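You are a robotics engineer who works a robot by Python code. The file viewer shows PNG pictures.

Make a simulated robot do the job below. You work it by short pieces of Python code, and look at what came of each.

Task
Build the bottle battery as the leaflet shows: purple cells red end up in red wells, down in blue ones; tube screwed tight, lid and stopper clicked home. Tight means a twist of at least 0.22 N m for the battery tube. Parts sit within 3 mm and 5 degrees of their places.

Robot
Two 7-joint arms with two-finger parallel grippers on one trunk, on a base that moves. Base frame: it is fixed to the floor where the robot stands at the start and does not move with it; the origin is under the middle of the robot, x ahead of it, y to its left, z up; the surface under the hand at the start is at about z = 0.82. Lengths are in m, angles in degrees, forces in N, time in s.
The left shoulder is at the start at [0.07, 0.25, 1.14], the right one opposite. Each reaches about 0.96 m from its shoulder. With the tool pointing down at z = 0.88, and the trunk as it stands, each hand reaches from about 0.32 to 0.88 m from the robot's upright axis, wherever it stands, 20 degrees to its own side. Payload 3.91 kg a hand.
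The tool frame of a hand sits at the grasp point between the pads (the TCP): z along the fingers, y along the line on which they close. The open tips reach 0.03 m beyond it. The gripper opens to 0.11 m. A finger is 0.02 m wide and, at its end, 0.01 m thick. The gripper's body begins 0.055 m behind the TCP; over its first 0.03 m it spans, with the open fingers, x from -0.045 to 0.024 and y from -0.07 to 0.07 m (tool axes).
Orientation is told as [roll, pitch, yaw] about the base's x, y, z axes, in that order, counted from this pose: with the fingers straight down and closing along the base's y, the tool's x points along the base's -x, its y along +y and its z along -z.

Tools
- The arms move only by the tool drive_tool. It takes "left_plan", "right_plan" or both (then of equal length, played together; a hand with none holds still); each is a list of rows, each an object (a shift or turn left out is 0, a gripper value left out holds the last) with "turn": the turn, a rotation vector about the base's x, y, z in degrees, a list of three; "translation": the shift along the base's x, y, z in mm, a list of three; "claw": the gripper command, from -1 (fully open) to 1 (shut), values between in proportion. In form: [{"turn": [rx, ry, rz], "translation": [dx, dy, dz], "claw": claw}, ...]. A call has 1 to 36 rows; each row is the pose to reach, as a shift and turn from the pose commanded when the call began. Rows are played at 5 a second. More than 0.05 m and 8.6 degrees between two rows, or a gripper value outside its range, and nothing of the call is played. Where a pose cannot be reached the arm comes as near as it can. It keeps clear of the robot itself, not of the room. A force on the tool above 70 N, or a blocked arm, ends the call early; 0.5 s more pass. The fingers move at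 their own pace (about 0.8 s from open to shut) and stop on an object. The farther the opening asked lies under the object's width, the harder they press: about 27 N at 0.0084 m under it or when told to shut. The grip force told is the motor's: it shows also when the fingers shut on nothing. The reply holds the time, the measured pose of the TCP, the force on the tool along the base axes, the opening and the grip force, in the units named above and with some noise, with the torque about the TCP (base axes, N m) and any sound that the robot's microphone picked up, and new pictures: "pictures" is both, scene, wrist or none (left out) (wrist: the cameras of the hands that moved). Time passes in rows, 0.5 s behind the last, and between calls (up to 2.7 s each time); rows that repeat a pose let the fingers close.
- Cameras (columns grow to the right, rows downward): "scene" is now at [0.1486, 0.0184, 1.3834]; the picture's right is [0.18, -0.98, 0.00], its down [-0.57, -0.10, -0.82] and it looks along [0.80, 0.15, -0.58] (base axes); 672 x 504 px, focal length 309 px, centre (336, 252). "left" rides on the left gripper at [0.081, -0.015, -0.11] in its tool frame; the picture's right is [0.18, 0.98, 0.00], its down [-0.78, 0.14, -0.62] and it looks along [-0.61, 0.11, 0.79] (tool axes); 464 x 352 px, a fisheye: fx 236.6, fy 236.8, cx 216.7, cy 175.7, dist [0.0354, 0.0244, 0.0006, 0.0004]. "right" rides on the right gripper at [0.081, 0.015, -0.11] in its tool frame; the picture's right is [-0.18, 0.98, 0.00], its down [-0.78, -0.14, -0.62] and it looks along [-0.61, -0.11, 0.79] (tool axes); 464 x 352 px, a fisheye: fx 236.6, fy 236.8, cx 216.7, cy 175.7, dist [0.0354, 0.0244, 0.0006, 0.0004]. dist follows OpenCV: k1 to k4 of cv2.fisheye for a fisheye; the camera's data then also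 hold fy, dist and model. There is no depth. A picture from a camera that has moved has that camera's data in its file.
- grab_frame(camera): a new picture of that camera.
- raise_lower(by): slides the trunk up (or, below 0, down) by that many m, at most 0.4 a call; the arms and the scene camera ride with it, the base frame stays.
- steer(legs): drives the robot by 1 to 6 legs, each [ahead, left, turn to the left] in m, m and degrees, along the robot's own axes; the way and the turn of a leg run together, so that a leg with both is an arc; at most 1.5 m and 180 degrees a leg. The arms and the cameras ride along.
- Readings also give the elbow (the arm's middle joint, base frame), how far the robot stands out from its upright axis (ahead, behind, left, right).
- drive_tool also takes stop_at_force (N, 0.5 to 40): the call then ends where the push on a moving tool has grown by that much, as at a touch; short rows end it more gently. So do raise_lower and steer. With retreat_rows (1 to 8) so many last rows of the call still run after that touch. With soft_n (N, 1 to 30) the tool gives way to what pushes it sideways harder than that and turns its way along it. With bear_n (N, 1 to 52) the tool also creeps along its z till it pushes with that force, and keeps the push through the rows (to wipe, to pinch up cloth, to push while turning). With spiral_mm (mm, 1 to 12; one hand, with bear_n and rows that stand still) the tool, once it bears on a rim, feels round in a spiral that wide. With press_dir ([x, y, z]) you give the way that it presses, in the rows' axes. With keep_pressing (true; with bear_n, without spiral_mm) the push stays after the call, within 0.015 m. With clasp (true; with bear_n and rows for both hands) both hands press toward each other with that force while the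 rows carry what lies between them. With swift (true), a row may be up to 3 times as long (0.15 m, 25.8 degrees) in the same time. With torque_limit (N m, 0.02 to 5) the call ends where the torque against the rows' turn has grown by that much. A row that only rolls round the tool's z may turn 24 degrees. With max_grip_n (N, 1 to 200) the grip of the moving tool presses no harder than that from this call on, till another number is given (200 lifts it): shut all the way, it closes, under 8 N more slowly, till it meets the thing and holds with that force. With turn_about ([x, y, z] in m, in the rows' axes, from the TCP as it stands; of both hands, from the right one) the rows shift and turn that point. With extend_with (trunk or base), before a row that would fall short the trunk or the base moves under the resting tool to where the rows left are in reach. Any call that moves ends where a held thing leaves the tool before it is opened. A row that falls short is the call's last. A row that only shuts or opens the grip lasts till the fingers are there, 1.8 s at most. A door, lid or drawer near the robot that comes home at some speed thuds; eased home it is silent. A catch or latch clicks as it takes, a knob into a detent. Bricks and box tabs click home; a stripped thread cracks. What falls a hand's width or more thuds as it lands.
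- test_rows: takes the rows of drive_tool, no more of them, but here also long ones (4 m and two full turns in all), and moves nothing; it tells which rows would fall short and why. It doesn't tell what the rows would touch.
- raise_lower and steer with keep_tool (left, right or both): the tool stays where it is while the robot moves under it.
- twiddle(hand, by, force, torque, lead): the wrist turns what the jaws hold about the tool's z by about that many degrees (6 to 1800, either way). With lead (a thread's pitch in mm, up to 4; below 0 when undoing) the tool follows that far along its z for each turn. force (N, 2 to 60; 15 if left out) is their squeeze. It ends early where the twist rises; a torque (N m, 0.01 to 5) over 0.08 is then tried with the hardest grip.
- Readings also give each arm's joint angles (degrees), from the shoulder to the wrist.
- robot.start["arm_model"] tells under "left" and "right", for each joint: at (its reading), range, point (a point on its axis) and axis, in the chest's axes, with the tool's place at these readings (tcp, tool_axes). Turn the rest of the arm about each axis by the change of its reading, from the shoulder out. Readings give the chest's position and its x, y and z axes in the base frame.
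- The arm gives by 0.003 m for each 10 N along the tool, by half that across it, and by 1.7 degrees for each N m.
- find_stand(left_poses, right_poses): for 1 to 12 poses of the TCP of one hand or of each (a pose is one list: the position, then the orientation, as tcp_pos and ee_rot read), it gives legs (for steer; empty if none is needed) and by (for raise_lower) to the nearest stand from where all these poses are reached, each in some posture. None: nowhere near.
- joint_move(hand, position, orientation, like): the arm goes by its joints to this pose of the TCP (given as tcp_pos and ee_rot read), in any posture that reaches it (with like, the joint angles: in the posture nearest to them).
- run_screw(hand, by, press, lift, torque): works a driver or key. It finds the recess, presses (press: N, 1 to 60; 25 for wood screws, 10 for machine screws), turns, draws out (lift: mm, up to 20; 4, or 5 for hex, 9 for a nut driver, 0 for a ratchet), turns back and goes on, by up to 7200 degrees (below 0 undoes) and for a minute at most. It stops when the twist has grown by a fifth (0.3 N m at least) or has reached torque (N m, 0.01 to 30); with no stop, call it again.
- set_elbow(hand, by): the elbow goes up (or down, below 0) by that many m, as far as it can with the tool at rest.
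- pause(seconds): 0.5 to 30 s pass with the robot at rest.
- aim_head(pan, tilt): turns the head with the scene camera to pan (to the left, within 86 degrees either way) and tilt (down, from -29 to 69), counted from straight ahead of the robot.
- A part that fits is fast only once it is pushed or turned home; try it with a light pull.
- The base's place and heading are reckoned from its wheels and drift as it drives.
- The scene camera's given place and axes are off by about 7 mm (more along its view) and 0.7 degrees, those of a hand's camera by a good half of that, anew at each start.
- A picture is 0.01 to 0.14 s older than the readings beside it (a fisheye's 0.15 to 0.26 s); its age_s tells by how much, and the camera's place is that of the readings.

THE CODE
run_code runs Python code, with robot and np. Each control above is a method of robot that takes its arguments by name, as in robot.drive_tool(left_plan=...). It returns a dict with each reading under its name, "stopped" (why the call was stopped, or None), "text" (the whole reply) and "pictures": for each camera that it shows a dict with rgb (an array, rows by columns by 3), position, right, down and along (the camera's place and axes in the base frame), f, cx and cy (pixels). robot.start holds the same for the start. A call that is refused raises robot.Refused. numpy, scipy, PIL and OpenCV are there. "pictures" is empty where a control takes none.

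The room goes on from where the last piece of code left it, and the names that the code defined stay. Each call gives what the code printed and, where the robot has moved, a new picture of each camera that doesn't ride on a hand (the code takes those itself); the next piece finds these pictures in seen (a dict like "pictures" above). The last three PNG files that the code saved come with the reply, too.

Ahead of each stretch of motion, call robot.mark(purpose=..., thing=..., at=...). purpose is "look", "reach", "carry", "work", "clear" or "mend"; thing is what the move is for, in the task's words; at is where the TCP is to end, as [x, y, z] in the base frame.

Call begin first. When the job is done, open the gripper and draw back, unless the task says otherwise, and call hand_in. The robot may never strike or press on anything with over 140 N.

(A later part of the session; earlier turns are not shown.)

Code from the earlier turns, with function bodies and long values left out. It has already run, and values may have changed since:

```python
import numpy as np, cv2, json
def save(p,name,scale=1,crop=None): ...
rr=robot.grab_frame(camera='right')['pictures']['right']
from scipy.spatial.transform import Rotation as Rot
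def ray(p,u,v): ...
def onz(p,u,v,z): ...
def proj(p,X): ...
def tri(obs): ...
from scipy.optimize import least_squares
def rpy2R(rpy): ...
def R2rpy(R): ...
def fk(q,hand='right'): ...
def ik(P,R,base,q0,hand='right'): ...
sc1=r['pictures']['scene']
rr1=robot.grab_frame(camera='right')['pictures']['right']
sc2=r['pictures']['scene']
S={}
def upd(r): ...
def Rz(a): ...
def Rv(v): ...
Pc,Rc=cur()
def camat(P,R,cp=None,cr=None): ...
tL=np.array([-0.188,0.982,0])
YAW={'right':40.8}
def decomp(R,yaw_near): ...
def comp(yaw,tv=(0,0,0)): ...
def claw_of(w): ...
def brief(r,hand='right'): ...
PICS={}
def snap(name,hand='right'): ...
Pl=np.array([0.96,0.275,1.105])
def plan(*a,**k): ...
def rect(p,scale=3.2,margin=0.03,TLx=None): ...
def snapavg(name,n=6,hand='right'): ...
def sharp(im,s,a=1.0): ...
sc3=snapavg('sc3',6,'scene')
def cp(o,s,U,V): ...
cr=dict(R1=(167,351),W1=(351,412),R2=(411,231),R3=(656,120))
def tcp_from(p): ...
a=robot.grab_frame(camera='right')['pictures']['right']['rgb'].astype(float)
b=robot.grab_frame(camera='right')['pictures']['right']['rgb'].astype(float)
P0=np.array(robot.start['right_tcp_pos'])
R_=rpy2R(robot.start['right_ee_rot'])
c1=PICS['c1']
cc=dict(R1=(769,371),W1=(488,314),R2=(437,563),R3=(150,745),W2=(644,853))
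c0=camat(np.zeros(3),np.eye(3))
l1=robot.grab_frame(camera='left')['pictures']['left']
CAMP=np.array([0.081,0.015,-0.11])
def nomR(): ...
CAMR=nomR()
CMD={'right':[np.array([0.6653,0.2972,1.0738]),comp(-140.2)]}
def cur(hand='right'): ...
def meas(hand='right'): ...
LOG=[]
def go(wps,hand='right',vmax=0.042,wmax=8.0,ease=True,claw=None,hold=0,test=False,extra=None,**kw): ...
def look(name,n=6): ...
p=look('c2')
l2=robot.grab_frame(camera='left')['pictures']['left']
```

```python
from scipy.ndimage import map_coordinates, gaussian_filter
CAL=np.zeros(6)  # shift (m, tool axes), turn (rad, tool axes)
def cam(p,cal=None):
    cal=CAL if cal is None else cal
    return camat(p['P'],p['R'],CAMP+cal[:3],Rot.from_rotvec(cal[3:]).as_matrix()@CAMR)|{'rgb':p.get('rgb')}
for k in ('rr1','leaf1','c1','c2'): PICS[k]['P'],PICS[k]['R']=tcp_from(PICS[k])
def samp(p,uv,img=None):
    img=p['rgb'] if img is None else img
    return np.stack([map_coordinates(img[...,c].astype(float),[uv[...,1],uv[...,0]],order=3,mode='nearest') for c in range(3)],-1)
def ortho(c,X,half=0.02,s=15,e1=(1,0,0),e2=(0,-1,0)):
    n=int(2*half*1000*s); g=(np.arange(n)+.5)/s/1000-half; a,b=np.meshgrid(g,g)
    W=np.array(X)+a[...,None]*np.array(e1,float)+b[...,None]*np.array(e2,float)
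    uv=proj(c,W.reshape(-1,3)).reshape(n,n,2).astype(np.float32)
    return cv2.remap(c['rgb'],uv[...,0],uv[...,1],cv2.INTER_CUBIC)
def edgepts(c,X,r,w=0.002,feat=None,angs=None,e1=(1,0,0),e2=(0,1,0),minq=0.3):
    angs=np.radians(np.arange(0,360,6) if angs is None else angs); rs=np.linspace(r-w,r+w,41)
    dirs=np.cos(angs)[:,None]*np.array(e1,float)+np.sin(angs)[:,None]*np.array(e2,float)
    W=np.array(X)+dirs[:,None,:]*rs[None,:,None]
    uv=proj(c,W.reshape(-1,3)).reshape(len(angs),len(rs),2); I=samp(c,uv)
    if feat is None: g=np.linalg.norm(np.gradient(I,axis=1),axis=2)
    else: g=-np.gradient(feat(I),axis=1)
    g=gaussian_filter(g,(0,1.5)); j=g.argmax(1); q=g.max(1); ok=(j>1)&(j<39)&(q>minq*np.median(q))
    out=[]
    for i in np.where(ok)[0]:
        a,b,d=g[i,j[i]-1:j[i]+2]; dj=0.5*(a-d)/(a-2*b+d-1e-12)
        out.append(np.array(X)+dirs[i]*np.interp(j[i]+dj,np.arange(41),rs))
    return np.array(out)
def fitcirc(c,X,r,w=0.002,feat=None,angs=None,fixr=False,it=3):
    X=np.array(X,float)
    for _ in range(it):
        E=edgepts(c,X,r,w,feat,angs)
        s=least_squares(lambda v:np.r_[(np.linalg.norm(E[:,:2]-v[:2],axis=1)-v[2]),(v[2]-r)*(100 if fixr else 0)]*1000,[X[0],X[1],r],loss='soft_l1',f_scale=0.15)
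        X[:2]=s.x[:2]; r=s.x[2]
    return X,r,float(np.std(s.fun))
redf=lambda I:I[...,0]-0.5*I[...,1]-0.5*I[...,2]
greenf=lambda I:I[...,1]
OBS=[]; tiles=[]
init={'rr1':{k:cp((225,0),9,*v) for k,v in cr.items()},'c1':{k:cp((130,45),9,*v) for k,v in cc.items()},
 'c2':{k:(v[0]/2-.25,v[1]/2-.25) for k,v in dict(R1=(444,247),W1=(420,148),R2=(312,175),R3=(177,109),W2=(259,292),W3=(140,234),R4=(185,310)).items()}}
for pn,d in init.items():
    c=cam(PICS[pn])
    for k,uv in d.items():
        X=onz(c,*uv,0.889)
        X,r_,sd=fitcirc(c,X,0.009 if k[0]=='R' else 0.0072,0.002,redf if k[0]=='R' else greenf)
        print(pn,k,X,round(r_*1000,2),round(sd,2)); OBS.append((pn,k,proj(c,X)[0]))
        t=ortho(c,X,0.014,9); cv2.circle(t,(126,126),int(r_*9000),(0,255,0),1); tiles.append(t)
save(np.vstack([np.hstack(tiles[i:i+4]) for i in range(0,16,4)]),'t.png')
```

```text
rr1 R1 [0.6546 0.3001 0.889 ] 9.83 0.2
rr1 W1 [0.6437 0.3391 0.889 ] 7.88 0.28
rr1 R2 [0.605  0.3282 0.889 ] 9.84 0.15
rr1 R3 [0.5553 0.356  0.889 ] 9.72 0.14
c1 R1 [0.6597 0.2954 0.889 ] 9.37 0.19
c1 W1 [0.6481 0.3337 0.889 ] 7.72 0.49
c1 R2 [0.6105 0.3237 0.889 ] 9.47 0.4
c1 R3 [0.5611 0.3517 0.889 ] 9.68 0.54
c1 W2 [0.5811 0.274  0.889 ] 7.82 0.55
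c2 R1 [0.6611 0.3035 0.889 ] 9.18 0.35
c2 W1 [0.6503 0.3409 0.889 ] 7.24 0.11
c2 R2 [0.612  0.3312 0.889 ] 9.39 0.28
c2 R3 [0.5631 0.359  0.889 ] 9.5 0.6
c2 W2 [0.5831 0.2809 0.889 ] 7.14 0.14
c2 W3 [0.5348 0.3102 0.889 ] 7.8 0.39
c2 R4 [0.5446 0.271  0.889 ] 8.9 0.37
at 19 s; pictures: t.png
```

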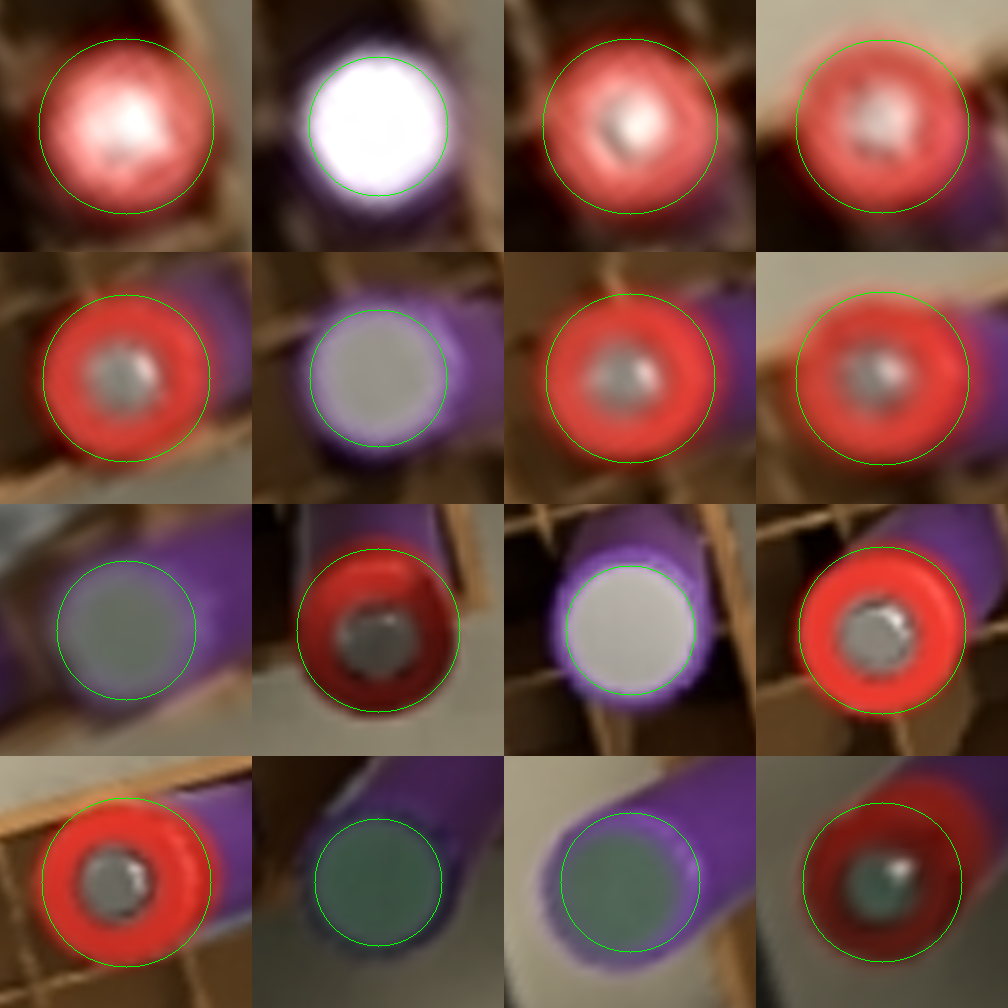

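```python
def greyf(I):
    return 255*I[...,1]/(I.sum(-1)+10)
def blobc(c,X,r):
    # weighted centre of the grey metal patch
    X=np.array(X,float)
    for _ in range(4):
        n=61; g=np.linspace(-(r+0.0025),r+0.0025,n); a,b=np.meshgrid(g,g)
        W=X+np.stack([a,b,0*a],-1); I=samp(c,proj(c,W.reshape(-1,3)).reshape(n,n,2)); f=greyf(I); rr_=np.hypot(a,b)
        lo=np.median(f[(rr_>r+0.001)&(rr_<r+0.002)]); hi=np.median(f[rr_<r*0.6])
        w=np.clip(((f-lo)/(hi-lo)-0.35)/0.3,0,1)*(rr_<r+0.0018)
        X[:2]+=[(w*a).sum()/w.sum(),(w*b).sum()/w.sum()]
    return X,np.sqrt(w.sum()*(g[1]-g[0])**2/np.pi)
OBS=[]; tiles=[]
for pn,d in init.items():
    c=cam(PICS[pn])
    for k,uv in d.items():
        X=onz(c,*uv,0.889)
        X,r_=blobc(c,X,0.0042 if k[0]=='R' else 0.0072)
        print(pn,k,X,round(r_*1000,2)); OBS.append((pn,k,proj(c,X)[0],0.3 if pn!='rr1' else 0.4))
        t=ortho(c,X,0.014,9); cv2.circle(t,(126,126),int(r_*9000),(0,255,0),1); tiles.append(t)
save(np.vstack([np.hstack(tiles[i:i+4]) for i in range(0,16,4)]),'t.png')
for nm,a,b in [('c',(540,180),(526,1139)),('r1',(446,160),(585,1150)),('r2',(545,282),(488,1077)),('r3',(633,90),(501,1186)),('b1',(538,68),(560,1198)),('b2',(453,264),(548,1088)),('b3',(632,198),(467,1128)),('gwhite',(516,1057),(48,193)),('gchip',(516,1017),(77,246))]:
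    OBS.append(('leaf1',nm,np.array(cp((360,0),9,*a)),0.6)); OBS.append(('rr1',nm,np.array(cp((0,0),9,*b)),0.6))
TIPS=[(np.array(cp((150,115),9,357,184)),-0.0182),(np.array(cp((150,115),9,866,100)),0.0182),(np.array((140,145.5))-.25,-0.05495),(np.array((300.3,118))-.25,0.05495)]
def bundle(OBS,verbose=True):
    names=sorted({o[1] for o in OBS if sum(x[1]==o[1] for x in OBS)>1}); O=[o for o in OBS if o[1] in names]
    X0=np.array([tri([(cam(PICS[o[0]]),*o[2]) for o in O if o[1]==n])[0] for n in names])
    def f(v):
        cal=v[:6]*1e-3; tip=v[6:9]*1e-3; X=v[9:].reshape(-1,3)*1e-3; cs_={k:cam(PICS[k],cal) for k in {o[0] for o in O}}
        res=[(proj(cs_[o[0]],X[names.index(o[1])])[0]-o[2])/o[3] for o in O]
        c0=cam({'P':np.zeros(3),'R':np.eye(3)},cal)
        res+=[(proj(c0,[tip[0],y+np.sign(y)*tip[1],tip[2]])[0]-uv)/0.6 for uv,y in TIPS]
        return np.r_[np.ravel(res),v[:3]/3,v[3:6]/6,(v[6]-10)/1.5,(v[7]-0.5)/0.7,(v[8]-30)/3]
    s=least_squares(f,np.r_[CAL*1e3,10,0.5,30,X0.ravel()*1e3],loss='soft_l1')
    sd=np.sqrt(np.diag(np.linalg.inv(s.jac.T@s.jac)))
    PT={n:s.x[9+3*i:12+3*i]*1e-3 for i,n in enumerate(names)}
    if verbose:
        print('cal',s.x[:9],'\nsd',sd[:9],'rms',np.sqrt(np.mean(s.fun**2)))
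        for i,n in enumerate(names): print(n,PT[n],np.round(sd[9+3*i:12+3*i],2),[(o[0],np.round(s.fun[2*j:2*j+2]*o[3],2).tolist()) for j,o in enumerate(O) if o[1]==n])
        print('tips',s.fun[2*len(O):2*len(O)+2*len(TIPS)]*0.6)
    return s.x[:6]*1e-3,PT
CAL,PT=bundle(OBS)
```

```text
rr1 R1 [0.6545 0.3001 0.889 ] 4.16
rr1 W1 [0.6435 0.3393 0.889 ] 7.37
rr1 R2 [0.6049 0.3284 0.889 ] 4.13
rr1 R3 [0.5553 0.3568 0.889 ] 3.95
c1 R1 [0.6594 0.2953 0.889 ] 4.14
c1 W1 [0.6482 0.334  0.889 ] 6.98
c1 R2 [0.6097 0.3236 0.889 ] 4.02
c1 R3 [0.5603 0.3518 0.889 ] 3.81
c1 W2 [0.5803 0.2734 0.889 ] 6.51
c2 R1 [0.661  0.3022 0.889 ] 4.4
c2 W1 [0.6504 0.341  0.889 ] 7.31
c2 R2 [0.6115 0.3305 0.889 ] 4.38
c2 R3 [0.5619 0.3587 0.889 ] 4.1
c2 W2 [0.5827 0.2801 0.889 ] 7.15
c2 W3 [0.5333 0.309  0.889 ] 6.15
c2 R4 [0.5446 0.2705 0.889 ] 4.19
cal [-0.256  -2.2904  0.773  -0.1392  5.1614 16.9782 12.3146  0.2774 29.4864] 
sd [1.2286 0.6152 2.3959 0.9487 2.665  5.8347 1.1101 0.4928 2.3457] rms 1.033830871613294
R1 [0.6572 0.2986 0.8806] [0.52 0.44 2.89] [('rr1', [-0.11, 0.95]), ('c1', [0.0, -0.72]), ('c2', [-0.37, 0.11])]
R2 [0.6054 0.3281 0.8776] [0.79 0.52 3.22] [('rr1', [0.08, 0.04]), ('c1', [0.04, -0.44]), ('c2', [-0.14, 0.07])]
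R3 [0.5535 0.3589 0.8777] [1.68 0.88 3.69] [('rr1', [0.94, -0.35]), ('c1', [-0.81, 0.15]), ('c2', [0.41, 0.1])]
W1 [0.6468 0.3389 0.8792] [0.54 0.43 3.31] [('rr1', [-0.17, 0.95]), ('c1', [-0.05, -1.46]), ('c2', [-0.3, 0.12])]
W2 [0.5756 0.2774 0.8811] [0.98 0.96 3.03] [('c1', [0.02, -0.08]), ('c2', [-0.05, 0.02])]
b1 [ 1.0586 -0.0028  0.8573] [1.99 2.94 2.7 ] [('leaf1', [-0.05, -0.01]), ('rr1', [-0.09, 0.03])]
b2 [ 1.0231 -0.012   0.8576] [2.06 2.71 2.61] [('leaf1', [0.01, 0.0]), ('rr1', [0.01, -0.0])]
b3 [ 1.0489 -0.0372  0.8581] [2.16 3.04 2.66] [('leaf1', [-0.1, -0.02]), ('rr1', [-0.17, 0.06])]
c [ 1.0432 -0.0167  0.8582] [2.07 2.88 2.65] [('leaf1', [-0.07, -0.02]), ('rr1', [-0.12, 0.04])]
gchip [ 0.8567 -0.241   0.8197] [3.33 3.39 2.96] [('leaf1', [0.33, 0.11]), ('rr1', [0.35, -0.08])]
gwhite [ 0.8449 -0.2539  0.8206] [3.4  3.41 2.98] [('leaf1', [0.3, 0.11]), ('rr1', [0.3, -0.07])]
r1 [1.0379 0.0031 0.8578] [1.98 2.74 2.65] [('leaf1', [-0.04, -0.01]), ('rr1', [-0.06, 0.02])]
r2 [ 1.0285 -0.0323  0.8579] [2.15 2.85 2.61] [('leaf1', [-0.05, -0.01]), ('rr1', [-0.08, 0.03])]
r3 [ 1.0641 -0.0233  0.8573] [2.08 3.08 2.7 ] [('leaf1', [-0.07, -0.02]), ('rr1', [-0.12, 0.04])]
tips [ 1.4613  0.2174  0.3974 -0.1605  0.5029  0.1047  1.1064 -0.4009]
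at 19 s; pictures: t.png
```

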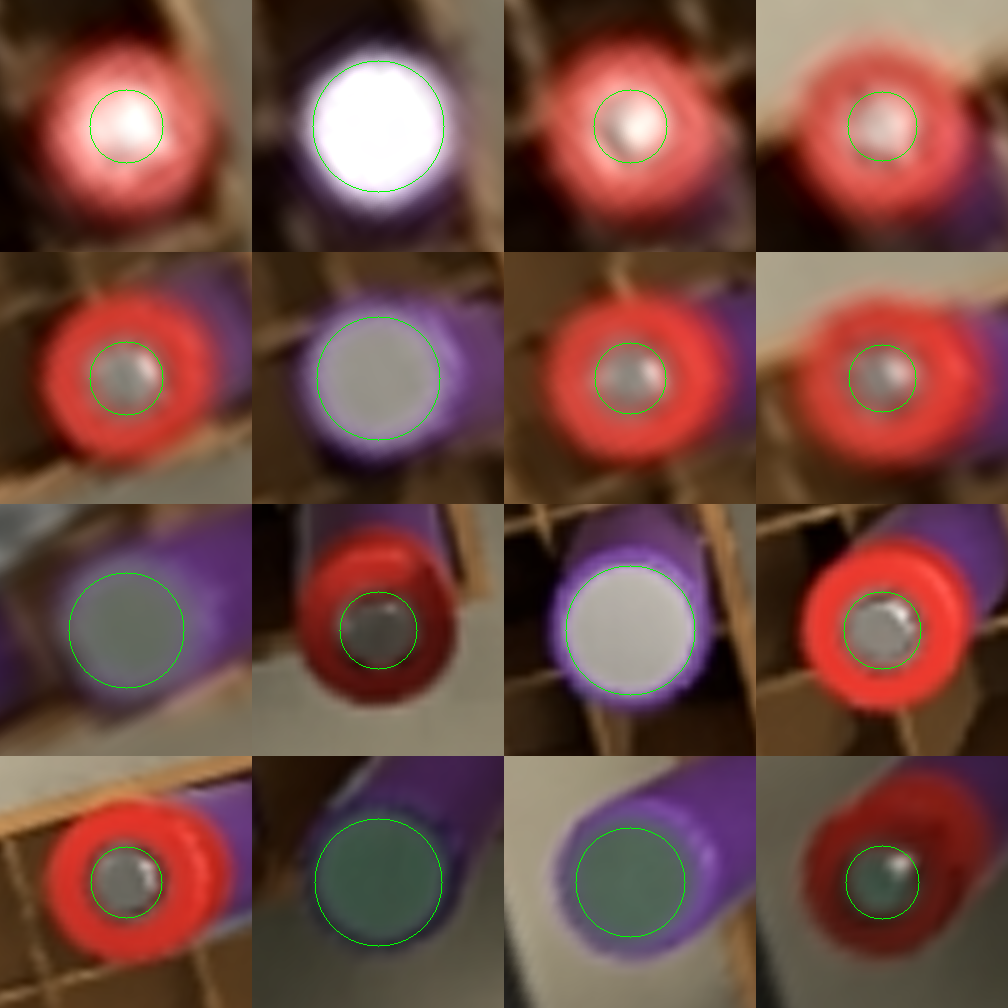

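```python
CAL=np.array([-0.0006,-0.003,0,0,0,0.])
c2=PICS['c2']
save(c2,'r.png',7,(40,0,260,175))
for pn in ('rr1','c1','c2'):
    c=cam(PICS[pn]); print(pn,{o[1]:np.round(onz(c,*o[2],0.889)[:2],4).tolist() for o in OBS if o[0]==pn and o[1][0] in 'RW'})
for z in (0.855,0.86,0.865,0.87):
    a=[onz(cam(c1),*cp((130,45),9,*uv),z) for uv in [(186,126),(858,275),(103,912)]]
    b=[onz(cam(c2),u/2-.25,v/2-.25,z) for u,v in [(418,0),(474,241),(104,118)]]
    print(z,[round(np.linalg.norm(x[i]-x[j])*1000,1) for x in (a,b) for i,j in ((0,1),(0,2),(1,2))],a[1],b[1])
```

```text
rr1 {'R1': [0.6569, 0.2983], 'W1': [0.646, 0.3375], 'R2': [0.6073, 0.3265], 'R3': [0.5577, 0.3549]}
c1 {'R1': [0.657, 0.2972], 'W1': [0.6458, 0.3359], 'R2': [0.6073, 0.3255], 'R3': [0.5579, 0.3537], 'W2': [0.5779, 0.2753]}
c2 {'R1': [0.6582, 0.301], 'W1': [0.6476, 0.3397], 'R2': [0.6087, 0.3293], 'R3': [0.5591, 0.3575], 'W2': [0.5799, 0.2789], 'W3': [0.5304, 0.3078], 'R4': [0.5418, 0.2692]}
0.855 [np.float64(105.6), np.float64(144.8), np.float64(178.0), np.float64(106.0), np.float64(147.9), np.float64(182.5)] [0.6688 0.2883 0.855 ] [0.6727 0.2897 0.855 ]
0.86 [np.float64(104.0), np.float64(142.6), np.float64(175.3), np.float64(103.3), np.float64(144.2), np.float64(177.9)] [0.6698 0.2891 0.86  ] [0.6722 0.292  0.86  ]
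0.865 [np.float64(102.3), np.float64(140.4), np.float64(172.6), np.float64(100.6), np.float64(140.5), np.float64(173.3)] [0.6708 0.2899 0.865 ] [0.6717 0.2943 0.865 ]
0.87 [np.float64(100.7), np.float64(138.2), np.float64(169.9), np.float64(98.0), np.float64(136.8), np.float64(168.7)] [0.6718 0.2906 0.87  ] [0.6712 0.2966 0.87  ]
at 19 s; pictures: r.png
```

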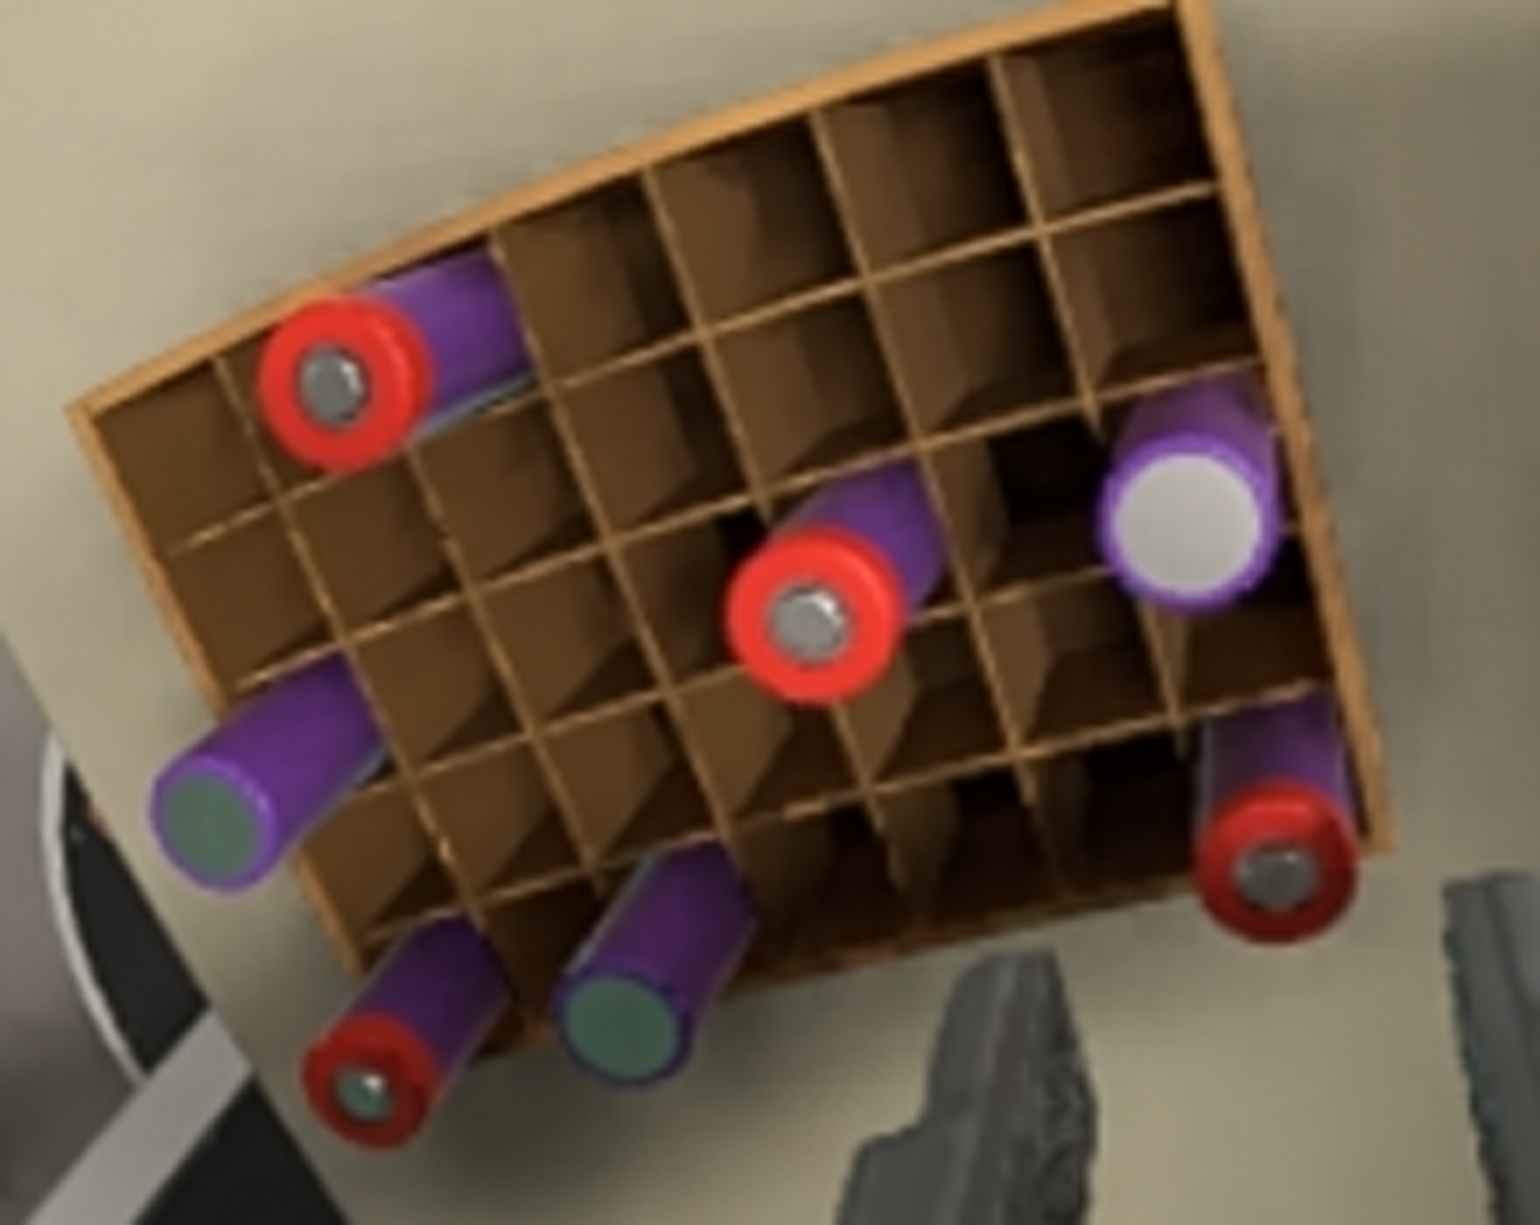

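```python
# tracked command: set to the true commanded pose as far as it is known
CMD['right']=[np.array([0.657,0.2995,0.9436]),rpy2R([-0.25,-0.27,-77.9])]
def intool(p,uv,ztool=None,zbase=None):
    c=cam(p)
    if zbase is not None: X=onz(c,*uv,zbase); return p['R'].T@(X-p['P'])
    return onz(cam({'P':np.zeros(3),'R':np.eye(3)}),*uv,ztool)
r=go([([0.6582,0.3015,0.925],-78),([0.6582,0.3015,0.901],-78)],vmax=0.025)
p=look('g1'); c=cam(p)
X,r_=blobc(c,[0.6582,0.301,0.889],0.0042); print(X,r_,p['R'].T@(X-p['P']))
save(p,'r.png',6,(130,70,310,230))
```

```text
t 20.1 pos [0.6584, 0.3007, 0.9013] rot [0.2, 0.2, -78.2] F [-0.6, -0.9, -0.7] M [0.03, 0.0, 0.02] open 0.0364 grip 0.1 q [85.5, 17.8, -108.5, 91.3, -95.3, 70.0, 14.2] elbow [0.7883, -0.0239, 1.2204] | stopped: None
    ["right joints allow a turn about the tool's z of: [160.0, -180.0]"]
g1 cam-derived [0.6571 0.3    0.9025] [  0.0076   0.0321 -78.1949] cmd [0.6582 0.3015 0.901 ] [  0.   0. -78.]
[0.6567 0.2987 0.889 ] 0.004335376141193253 [-0.0012 -0.0006  0.0135]
at 20 s; pictures: scene, r.png
```

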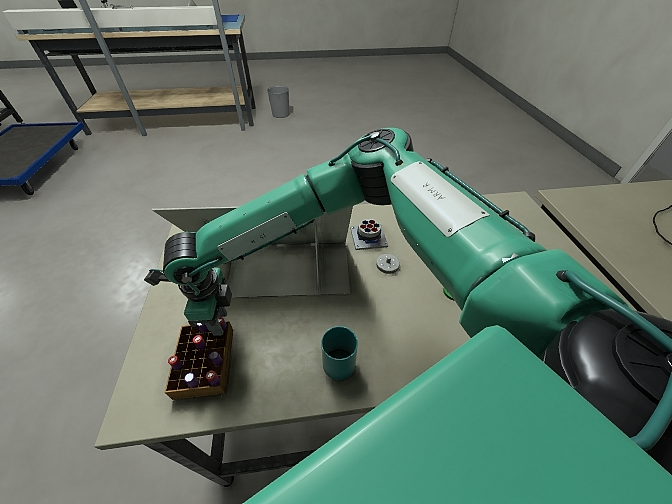

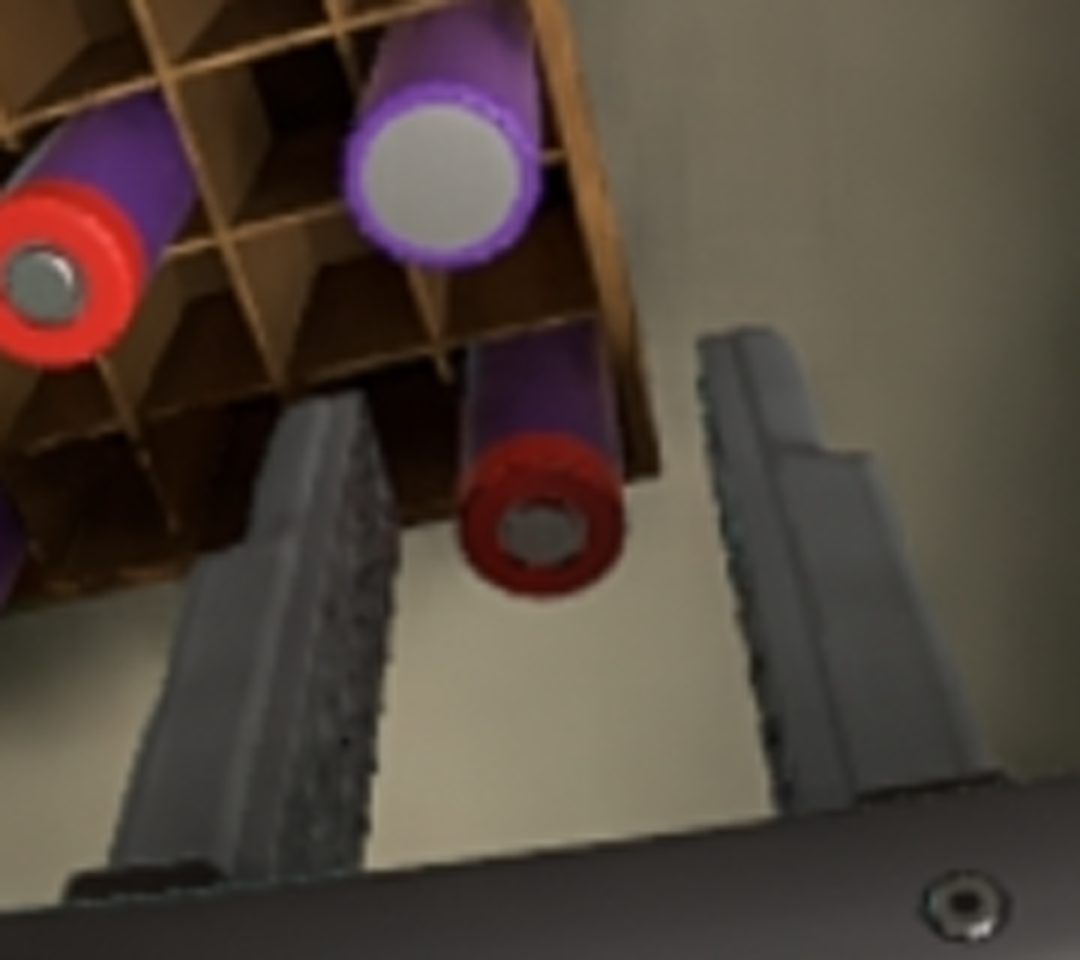

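```python
CT={k:onz(cam(c2),*o[2],0.889) for o in OBS if o[0]=='c2' for k in [o[1]]}
def cellobs(pn,keys,CT=CT):
    p=PICS[pn]; c=cam(p); out={}
    for k in keys:
        uv=proj(c,CT[k])[0]
        if not(12<uv[0]<450 and 12<uv[1]<200): continue
        X,r_=blobc(c,CT[k],0.0042 if k[0]=='R' else 0.0072); out[k]=proj(c,X)[0]; print(pn,k,X,np.round((X-CT[k])*1000,2),round(r_*1000,2))
    return out
og=cellobs('g1',CT.keys())
save(PICS['g1'],'r.png',2)
print(LOG)
print(seen['scene']['position'],robot.grab_frame(camera='scene')['pictures']['scene']['position'],robot.grab_frame(camera='left')['pictures']['left']['position'])
print(tcp_from(robot.grab_frame(camera='right')['pictures']['right'])[0])
print(S['text'])
```

```text
g1 R1 [0.6567 0.2987 0.889 ] [-1.43 -2.25  0.  ] 4.34
g1 W1 [0.6462 0.3373 0.889 ] [-1.43 -2.46  0.  ] 7.12
g1 R2 [0.6075 0.3269 0.889 ] [-1.2  -2.43  0.  ] 4.22
g1 R3 [0.5581 0.3548 0.889 ] [-0.94 -2.67  0.  ] 3.93
g1 W2 [0.5787 0.2767 0.889 ] [-1.24 -2.13  0.  ] 7.33
g1 W3 [0.5296 0.3054 0.889 ] [-0.87 -2.4   0.  ] 6.3
g1 R4 [0.5411 0.2669 0.889 ] [-0.65 -2.33  0.  ] 4.03
[(array([0.657 , 0.2975, 0.942 ]), array([0.6555, 0.299 , 0.9422])), (array([0.6582, 0.3015, 0.901 ]), array([0.6584, 0.3007, 0.9013]))]
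[ 0.3399 -0.0035  1.4835] [ 0.3399 -0.0035  1.4835] [0.29   0.4039 1.373 ]
[0.6571 0.3    0.9025]
time: 20.1
left_tcp_pos: [0.3419, 0.4672, 1.2609]
left_ee_rot: [-0.1, 0.1, 40.8]
left_contact_force: [-0.3, -0.6, -0.3]
left_moment: [-0.03, 0.01, -0.01]
left_opening: 0.1096
left_finger_force: 0.1
left_joint angles: [96.5, 62.6, -63.8, 120.6, 110.2, -115.3, 63.2]
left_elbow: [0.0253, 0.5712, 1.29]
right_tcp_pos: [0.6584, 0.3007, 0.9013]
right_ee_rot: [0.2, 0.2, -78.2]
right_contact_force: [-0.6, -0.9, -0.7]
right_moment: [0.03, 0.0, 0.02]
right_opening: 0.0364
right_finger_force: 0.1
right_joint angles: [85.5, 17.8, -108.5, 91.3, -95.3, 70.0, 14.2]
right_elbow: [0.7883, -0.0239, 1.2204]
right joints allow a turn about the tool's z of: [160.0, -180.0]
trunk travel left (down, up): [-0.695, 0.245]
robot x, y, heading: [0.2138, -0.0563, 40.9]
stands out: [0.645, 0.29, 0.679, 0.429]
chest position: [0.2174, -0.0511, 1.2584]
chest axes: [[0.7561, 0.6545, -0.0039], [-0.6545, 0.7561, -0.0011], [0.0022, 0.0034, 1.0]]
head pan, tilt: [-32.1, 46.1]
at 20 s; pictures: r.png
```

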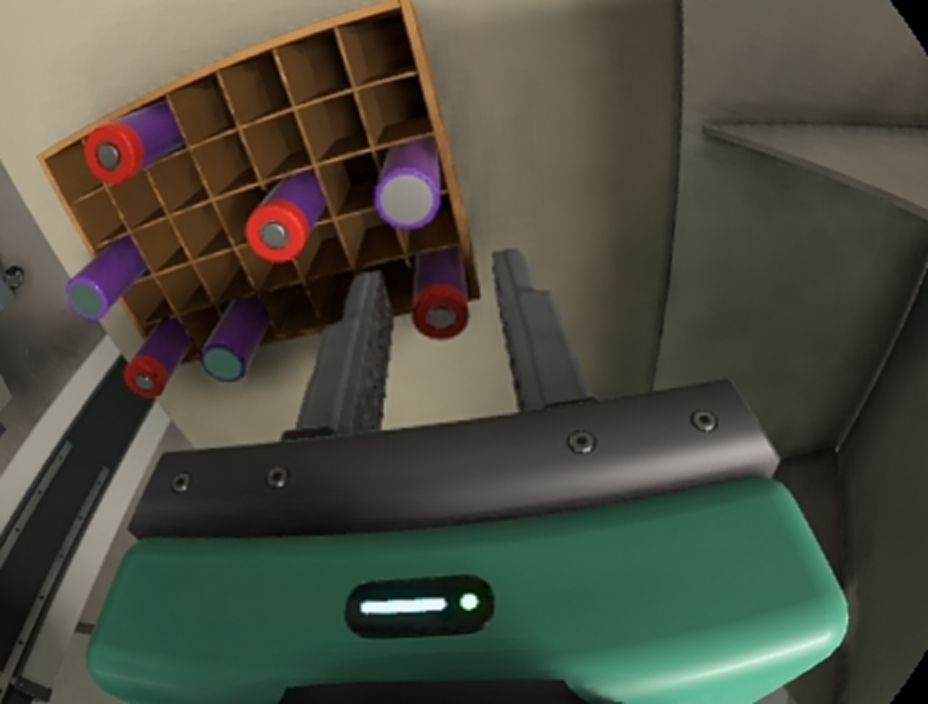

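```python
# chain of commanded poses, from the one before the leaflet look
def step(pose,Pa,Ra,Pb,Rb): return (pose[0]+np.array(Pb)-np.array(Pa),Rb@Ra.T@pose[1])
def chain(d):
    out={}; p=(Pc+d[:3],Rot.from_rotvec(d[3:]).as_matrix()@Rc); out['rr1']=p
    p=step(p,Pc,Rc,Pl,comp(-159,tL*22)); out['leaf1']=p
    p=step(p,[0.9597,0.2752,1.1044],rpy2R([-3.9,-21.6,-158.1]),[0.665,0.30,1.075],comp(-140)); out['c1']=p
    p=step(p,[0.6653,0.2972,1.0738],comp(-140.2),[0.657,0.2975,0.942],comp(-78)); out['c2']=p
    p=step(p,[0.657,0.2995,0.9436],rpy2R([-0.25,-0.27,-77.9]),[0.6582,0.3015,0.901],comp(-78)); out['g1']=p
    return out
READ={'rr1':[([0.7142,0.2783,1.2457],rpy2R([-0.1,0.2,40.8])),(Pc,Rc)],'leaf1':[([0.9597,0.2752,1.1044],rpy2R([-3.9,-21.6,-158.1]))],'c1':[([0.6665,0.2975,1.0727],rpy2R([-0.1,-0.2,-140.1]))],
 'c2':[([0.6555,0.299,0.9422],rpy2R([-0.5,-0.2,-77.5]))],'g1':[([0.6584,0.3007,0.9013],rpy2R([0.2,0.2,-78.2]))]}
for k in READ: READ[k].append(tcp_from(PICS[k]))
ch=chain(np.zeros(6))
for k in READ:
    print(k,ch[k][0],R2rpy(ch[k][1]))
    for P,R in READ[k]: print('    ',np.round((np.array(P)-ch[k][0])*1000,1),np.round(np.degrees(Rot.from_matrix(R@ch[k][1].T).as_rotvec()),2))
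OBS+=[('g1',k,uv,0.3) for k,uv in og.items()]
for pn in ('rr1','c1','c2','g1'):
    c=cam({'P':ch[pn][0],'R':ch[pn][1]}); print(pn,{o[1]:np.round(onz(c,*o[2],0.889)[:2],4).tolist() for o in OBS if o[0]==pn and o[1][0] in 'RW'})
```

```text
rr1 [0.7148 0.2784 1.2468] [-0.1  0.1 40.8]
     [-0.6 -0.1 -1.1] [-0.07  0.08  0.  ]
     [0. 0. 0.] [0. 0. 0.]
     [-0.2  0.1 -0.4] [ 0.06 -0.01  0.14]
leaf1 [0.96  0.275 1.105] [  -4.0766  -21.6337 -158.2208]
     [-0.3  0.2 -0.6] [-0.14 -0.09  0.19]
     [ 0.7 -0.5 -0.3] [-0.13 -0.18 -0.01]
c1 [0.6653 0.2998 1.0756] [  -0.2211   -0.0261 -140.1143]
     [ 1.2 -2.3 -2.9] [-0.2   0.06  0.01]
     [-0.4 -3.5 -1.6] [-0.33  0.13 -0.07]
c2 [0.657  0.3001 0.9438] [ -0.2211  -0.0261 -77.9143]
     [-1.5 -1.1 -1.6] [-0.23  0.24  0.41]
     [ 0.  -1.1  0.1] [-0.27  0.13  0.2 ]
g1 [0.6582 0.3021 0.9012] [  0.0288   0.244  -78.0132]
     [ 0.2 -1.4  0.1] [-0.01 -0.18 -0.19]
     [-1.1 -2.1  1.3] [-0.21 -0.02 -0.18]
rr1 {'R1': [0.6571, 0.298], 'W1': [0.6462, 0.3373], 'R2': [0.6075, 0.3264], 'R3': [0.558, 0.3549]}
c1 {'R1': [0.6574, 0.3015], 'W1': [0.646, 0.3404], 'R2': [0.6074, 0.3299], 'R3': [0.5577, 0.3582], 'W2': [0.5781, 0.2795]}
c2 {'R1': [0.6583, 0.3023], 'W1': [0.6478, 0.3411], 'R2': [0.6089, 0.3308], 'R3': [0.5594, 0.3592], 'W2': [0.5801, 0.2807], 'W3': [0.5308, 0.3097], 'R4': [0.5421, 0.2713]}
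g1 {'R1': [0.6578, 0.3017], 'W1': [0.6472, 0.3398], 'R2': [0.6089, 0.3294], 'R3': [0.5598, 0.3569], 'W2': [0.5806, 0.2797], 'W3': [0.5318, 0.3078], 'R4': [0.5435, 0.2699]}
at 20 s; pictures: none, as the robot has not moved
```

```python
def grip(v,hand='right',n=1,**kw):
    r=upd(robot.drive_tool(**{hand+'_plan':[{'claw':float(v)}]*n},**kw)); brief(r,hand); return r
r=grip(1.0)
p=look('g1s'); save(p,'r1.png',6,(130,70,310,230))
robot.mark(purpose='carry',thing='purple cell, red end up',at=[1.043,-0.004,0.92])
P=cur()[0]
r=go([(P+[0,0,0.06],-78)],vmax=0.025)
p=look('h1'); save(p,'r2.png',6,(130,50,310,210))
```

```text
t 20.7 pos [0.657, 0.3018, 0.9024] rot [0.2, 0.2, -78.2] F [-0.2, 0.1, -0.1] M [-0.02, -0.06, 0.0] open 0.0168 grip 26.8 q [85.5, 17.7, -108.5, 91.3, -95.3, 70.1, 14.3] elbow [0.7902, -0.0207, 1.2203] | stopped: None
    ["right joints allow a turn about the tool's z of: [160.0, -180.0]"]
g1s cam-derived [0.6584 0.301  0.9026] [  0.1497   0.067  -78.2354] cmd [0.6582 0.3015 0.901 ] [  0.   0. -78.]
t 22.5 pos [0.656, 0.3001, 0.9616] rot [0.2, 0.2, -78.2] F [-0.7, 0.7, 0.1] M [0.04, -0.02, -0.01] open 0.0002 grip 20.0 q [90.1, 19.3, -105.4, 94.7, -91.5, 74.5, 14.7] elbow [0.7966, -0.0298, 1.2521] | stopped: stopped in row 5 (right hand): the held thing left the tool; the commanded pose is now the measured one
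    ["right joints allow a turn about the tool's z of: [160.0, -180.0]", 'stopped in row 5 (right hand): the held thing left the tool; the commanded pose is now the measured one']
h1 cam-derived [0.6543 0.3004 0.9635] [  0.0012   0.0584 -78.0867] cmd [0.656  0.3001 0.9616] [  0.2   0.2 -78.2]
at 23 s; pictures: scene, r1.png, r2.png
```

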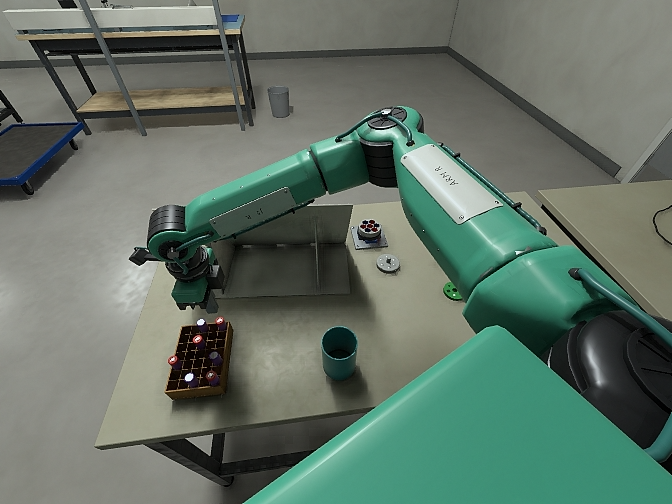

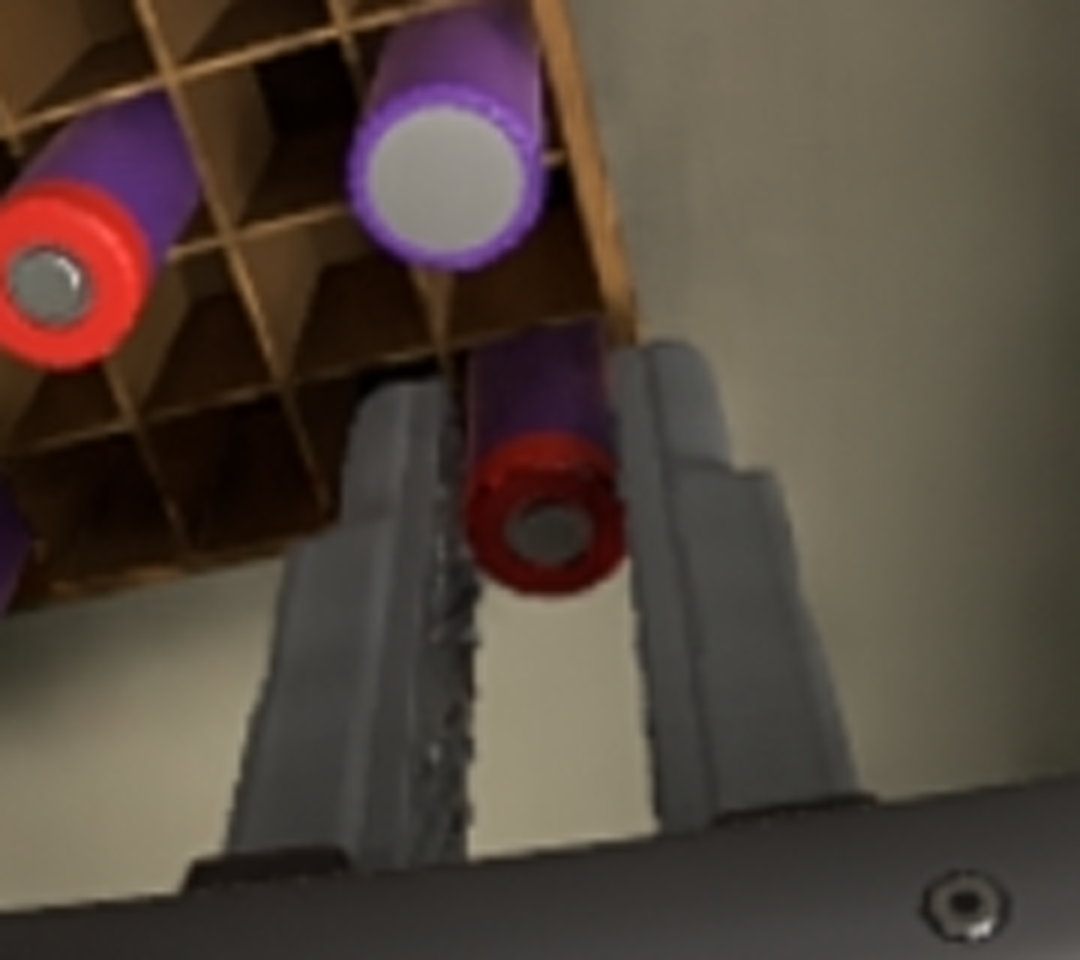

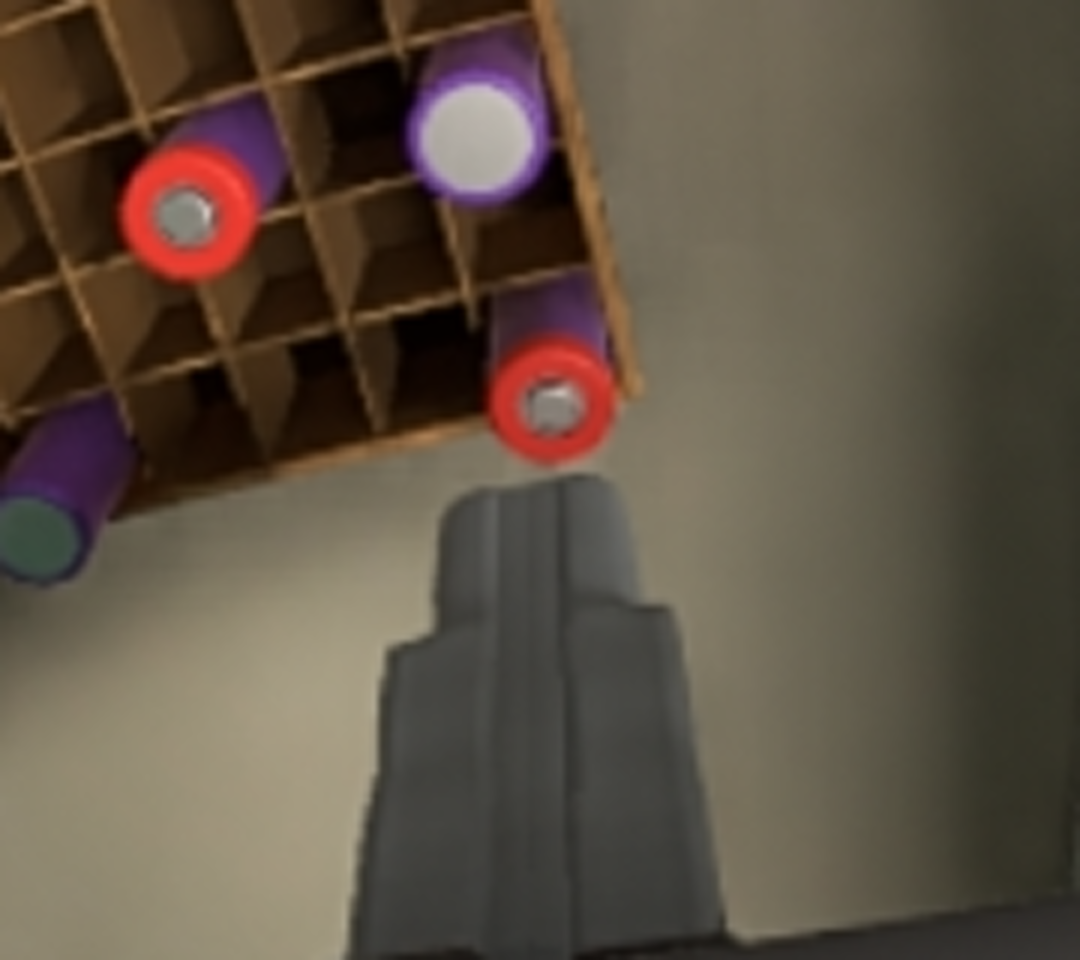

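```python
oh=cellobs('h1',CT.keys()); ogs=cellobs('g1s',CT.keys())
sc4=snapavg('sc4',6,'scene')
a=cv2.resize(sc3['rgb'][305:405,155:245],None,fx=7,fy=7,interpolation=cv2.INTER_CUBIC);b=cv2.resize(sc4['rgb'][305:405,155:245],None,fx=7,fy=7,interpolation=cv2.INTER_CUBIC)
save(np.hstack([a,b]),'s.png')
save(PICS['h1'],'r.png',2)
save(sc4,'s2.png',8,(150,250,250,345))
print(S['text'])
```

```text
h1 R1 [0.656  0.3001 0.889 ] [-2.18 -0.85  0.  ] 4.34
h1 W1 [0.6448 0.3382 0.889 ] [-2.76 -1.52  0.  ] 7.28
h1 R2 [0.606  0.3276 0.889 ] [-2.73 -1.67  0.  ] 4.3
h1 R3 [0.5565 0.3556 0.889 ] [-2.53 -1.89  0.  ] 4.18
h1 W2 [0.5776 0.277  0.889 ] [-2.3  -1.91  0.  ] 7.08
h1 W3 [0.5278 0.306  0.889 ] [-2.64 -1.8   0.  ] 6.14
h1 R4 [0.5393 0.2672 0.889 ] [-2.53 -2.    0.  ] 4.15
g1s R1 [0.6587 0.2997 0.889 ] [ 0.55 -1.27  0.  ] 4.34
g1s W1 [0.6479 0.3381 0.889 ] [ 0.34 -1.67  0.  ] 7.15
g1s R2 [0.6094 0.3278 0.889 ] [ 0.67 -1.55  0.  ] 4.21
g1s R3 [0.5602 0.3557 0.889 ] [ 1.17 -1.77  0.  ] 3.92
g1s W2 [0.5807 0.2779 0.889 ] [ 0.76 -0.96  0.  ] 7.28
g1s W3 [0.532  0.3066 0.889 ] [ 1.59 -1.2   0.  ] 6.22
g1s R4 [0.5431 0.2684 0.889 ] [ 1.34 -0.85  0.  ] 3.99
time: 22.5
left_tcp_pos: [0.3419, 0.4672, 1.2608]
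left_ee_rot: [-0.1, 0.1, 40.8]
left_contact_force: [0.5, -0.3, -0.1]
left_moment: [-0.01, -0.01, 0.05]
left_opening: 0.1096
left_finger_force: 0.1
left_joint angles: [96.4, 62.6, -63.8, 120.6, 110.2, -115.3, 63.2]
left_elbow: [0.0253, 0.5712, 1.29]
right_tcp_pos: [0.656, 0.3001, 0.9616]
right_ee_rot: [0.2, 0.2, -78.2]
right_contact_force: [-0.7, 0.7, 0.1]
right_moment: [0.04, -0.02, -0.01]
right_opening: 0.0002
right_finger_force: 20.0
right_joint angles: [90.1, 19.3, -105.4, 94.7, -91.5, 74.5, 14.7]
right_elbow: [0.7966, -0.0298, 1.2521]
right joints allow a turn about the tool's z of: [160.0, -180.0]
trunk travel left (down, up): [-0.693, 0.247]
robot x, y, heading: [0.2138, -0.0563, 40.9]
stands out: [0.643, 0.29, 0.679, 0.436]
chest position: [0.2174, -0.0511, 1.2584]
chest axes: [[0.7561, 0.6545, -0.0038], [-0.6545, 0.7561, -0.0011], [0.0022, 0.0034, 1.0]]
head pan, tilt: [-32.1, 46.1]
stopped in row 5 (right hand): the held thing left the tool; the commanded pose is now the measured one
at 23 s; pictures: s.png, r.png, s2.png
```

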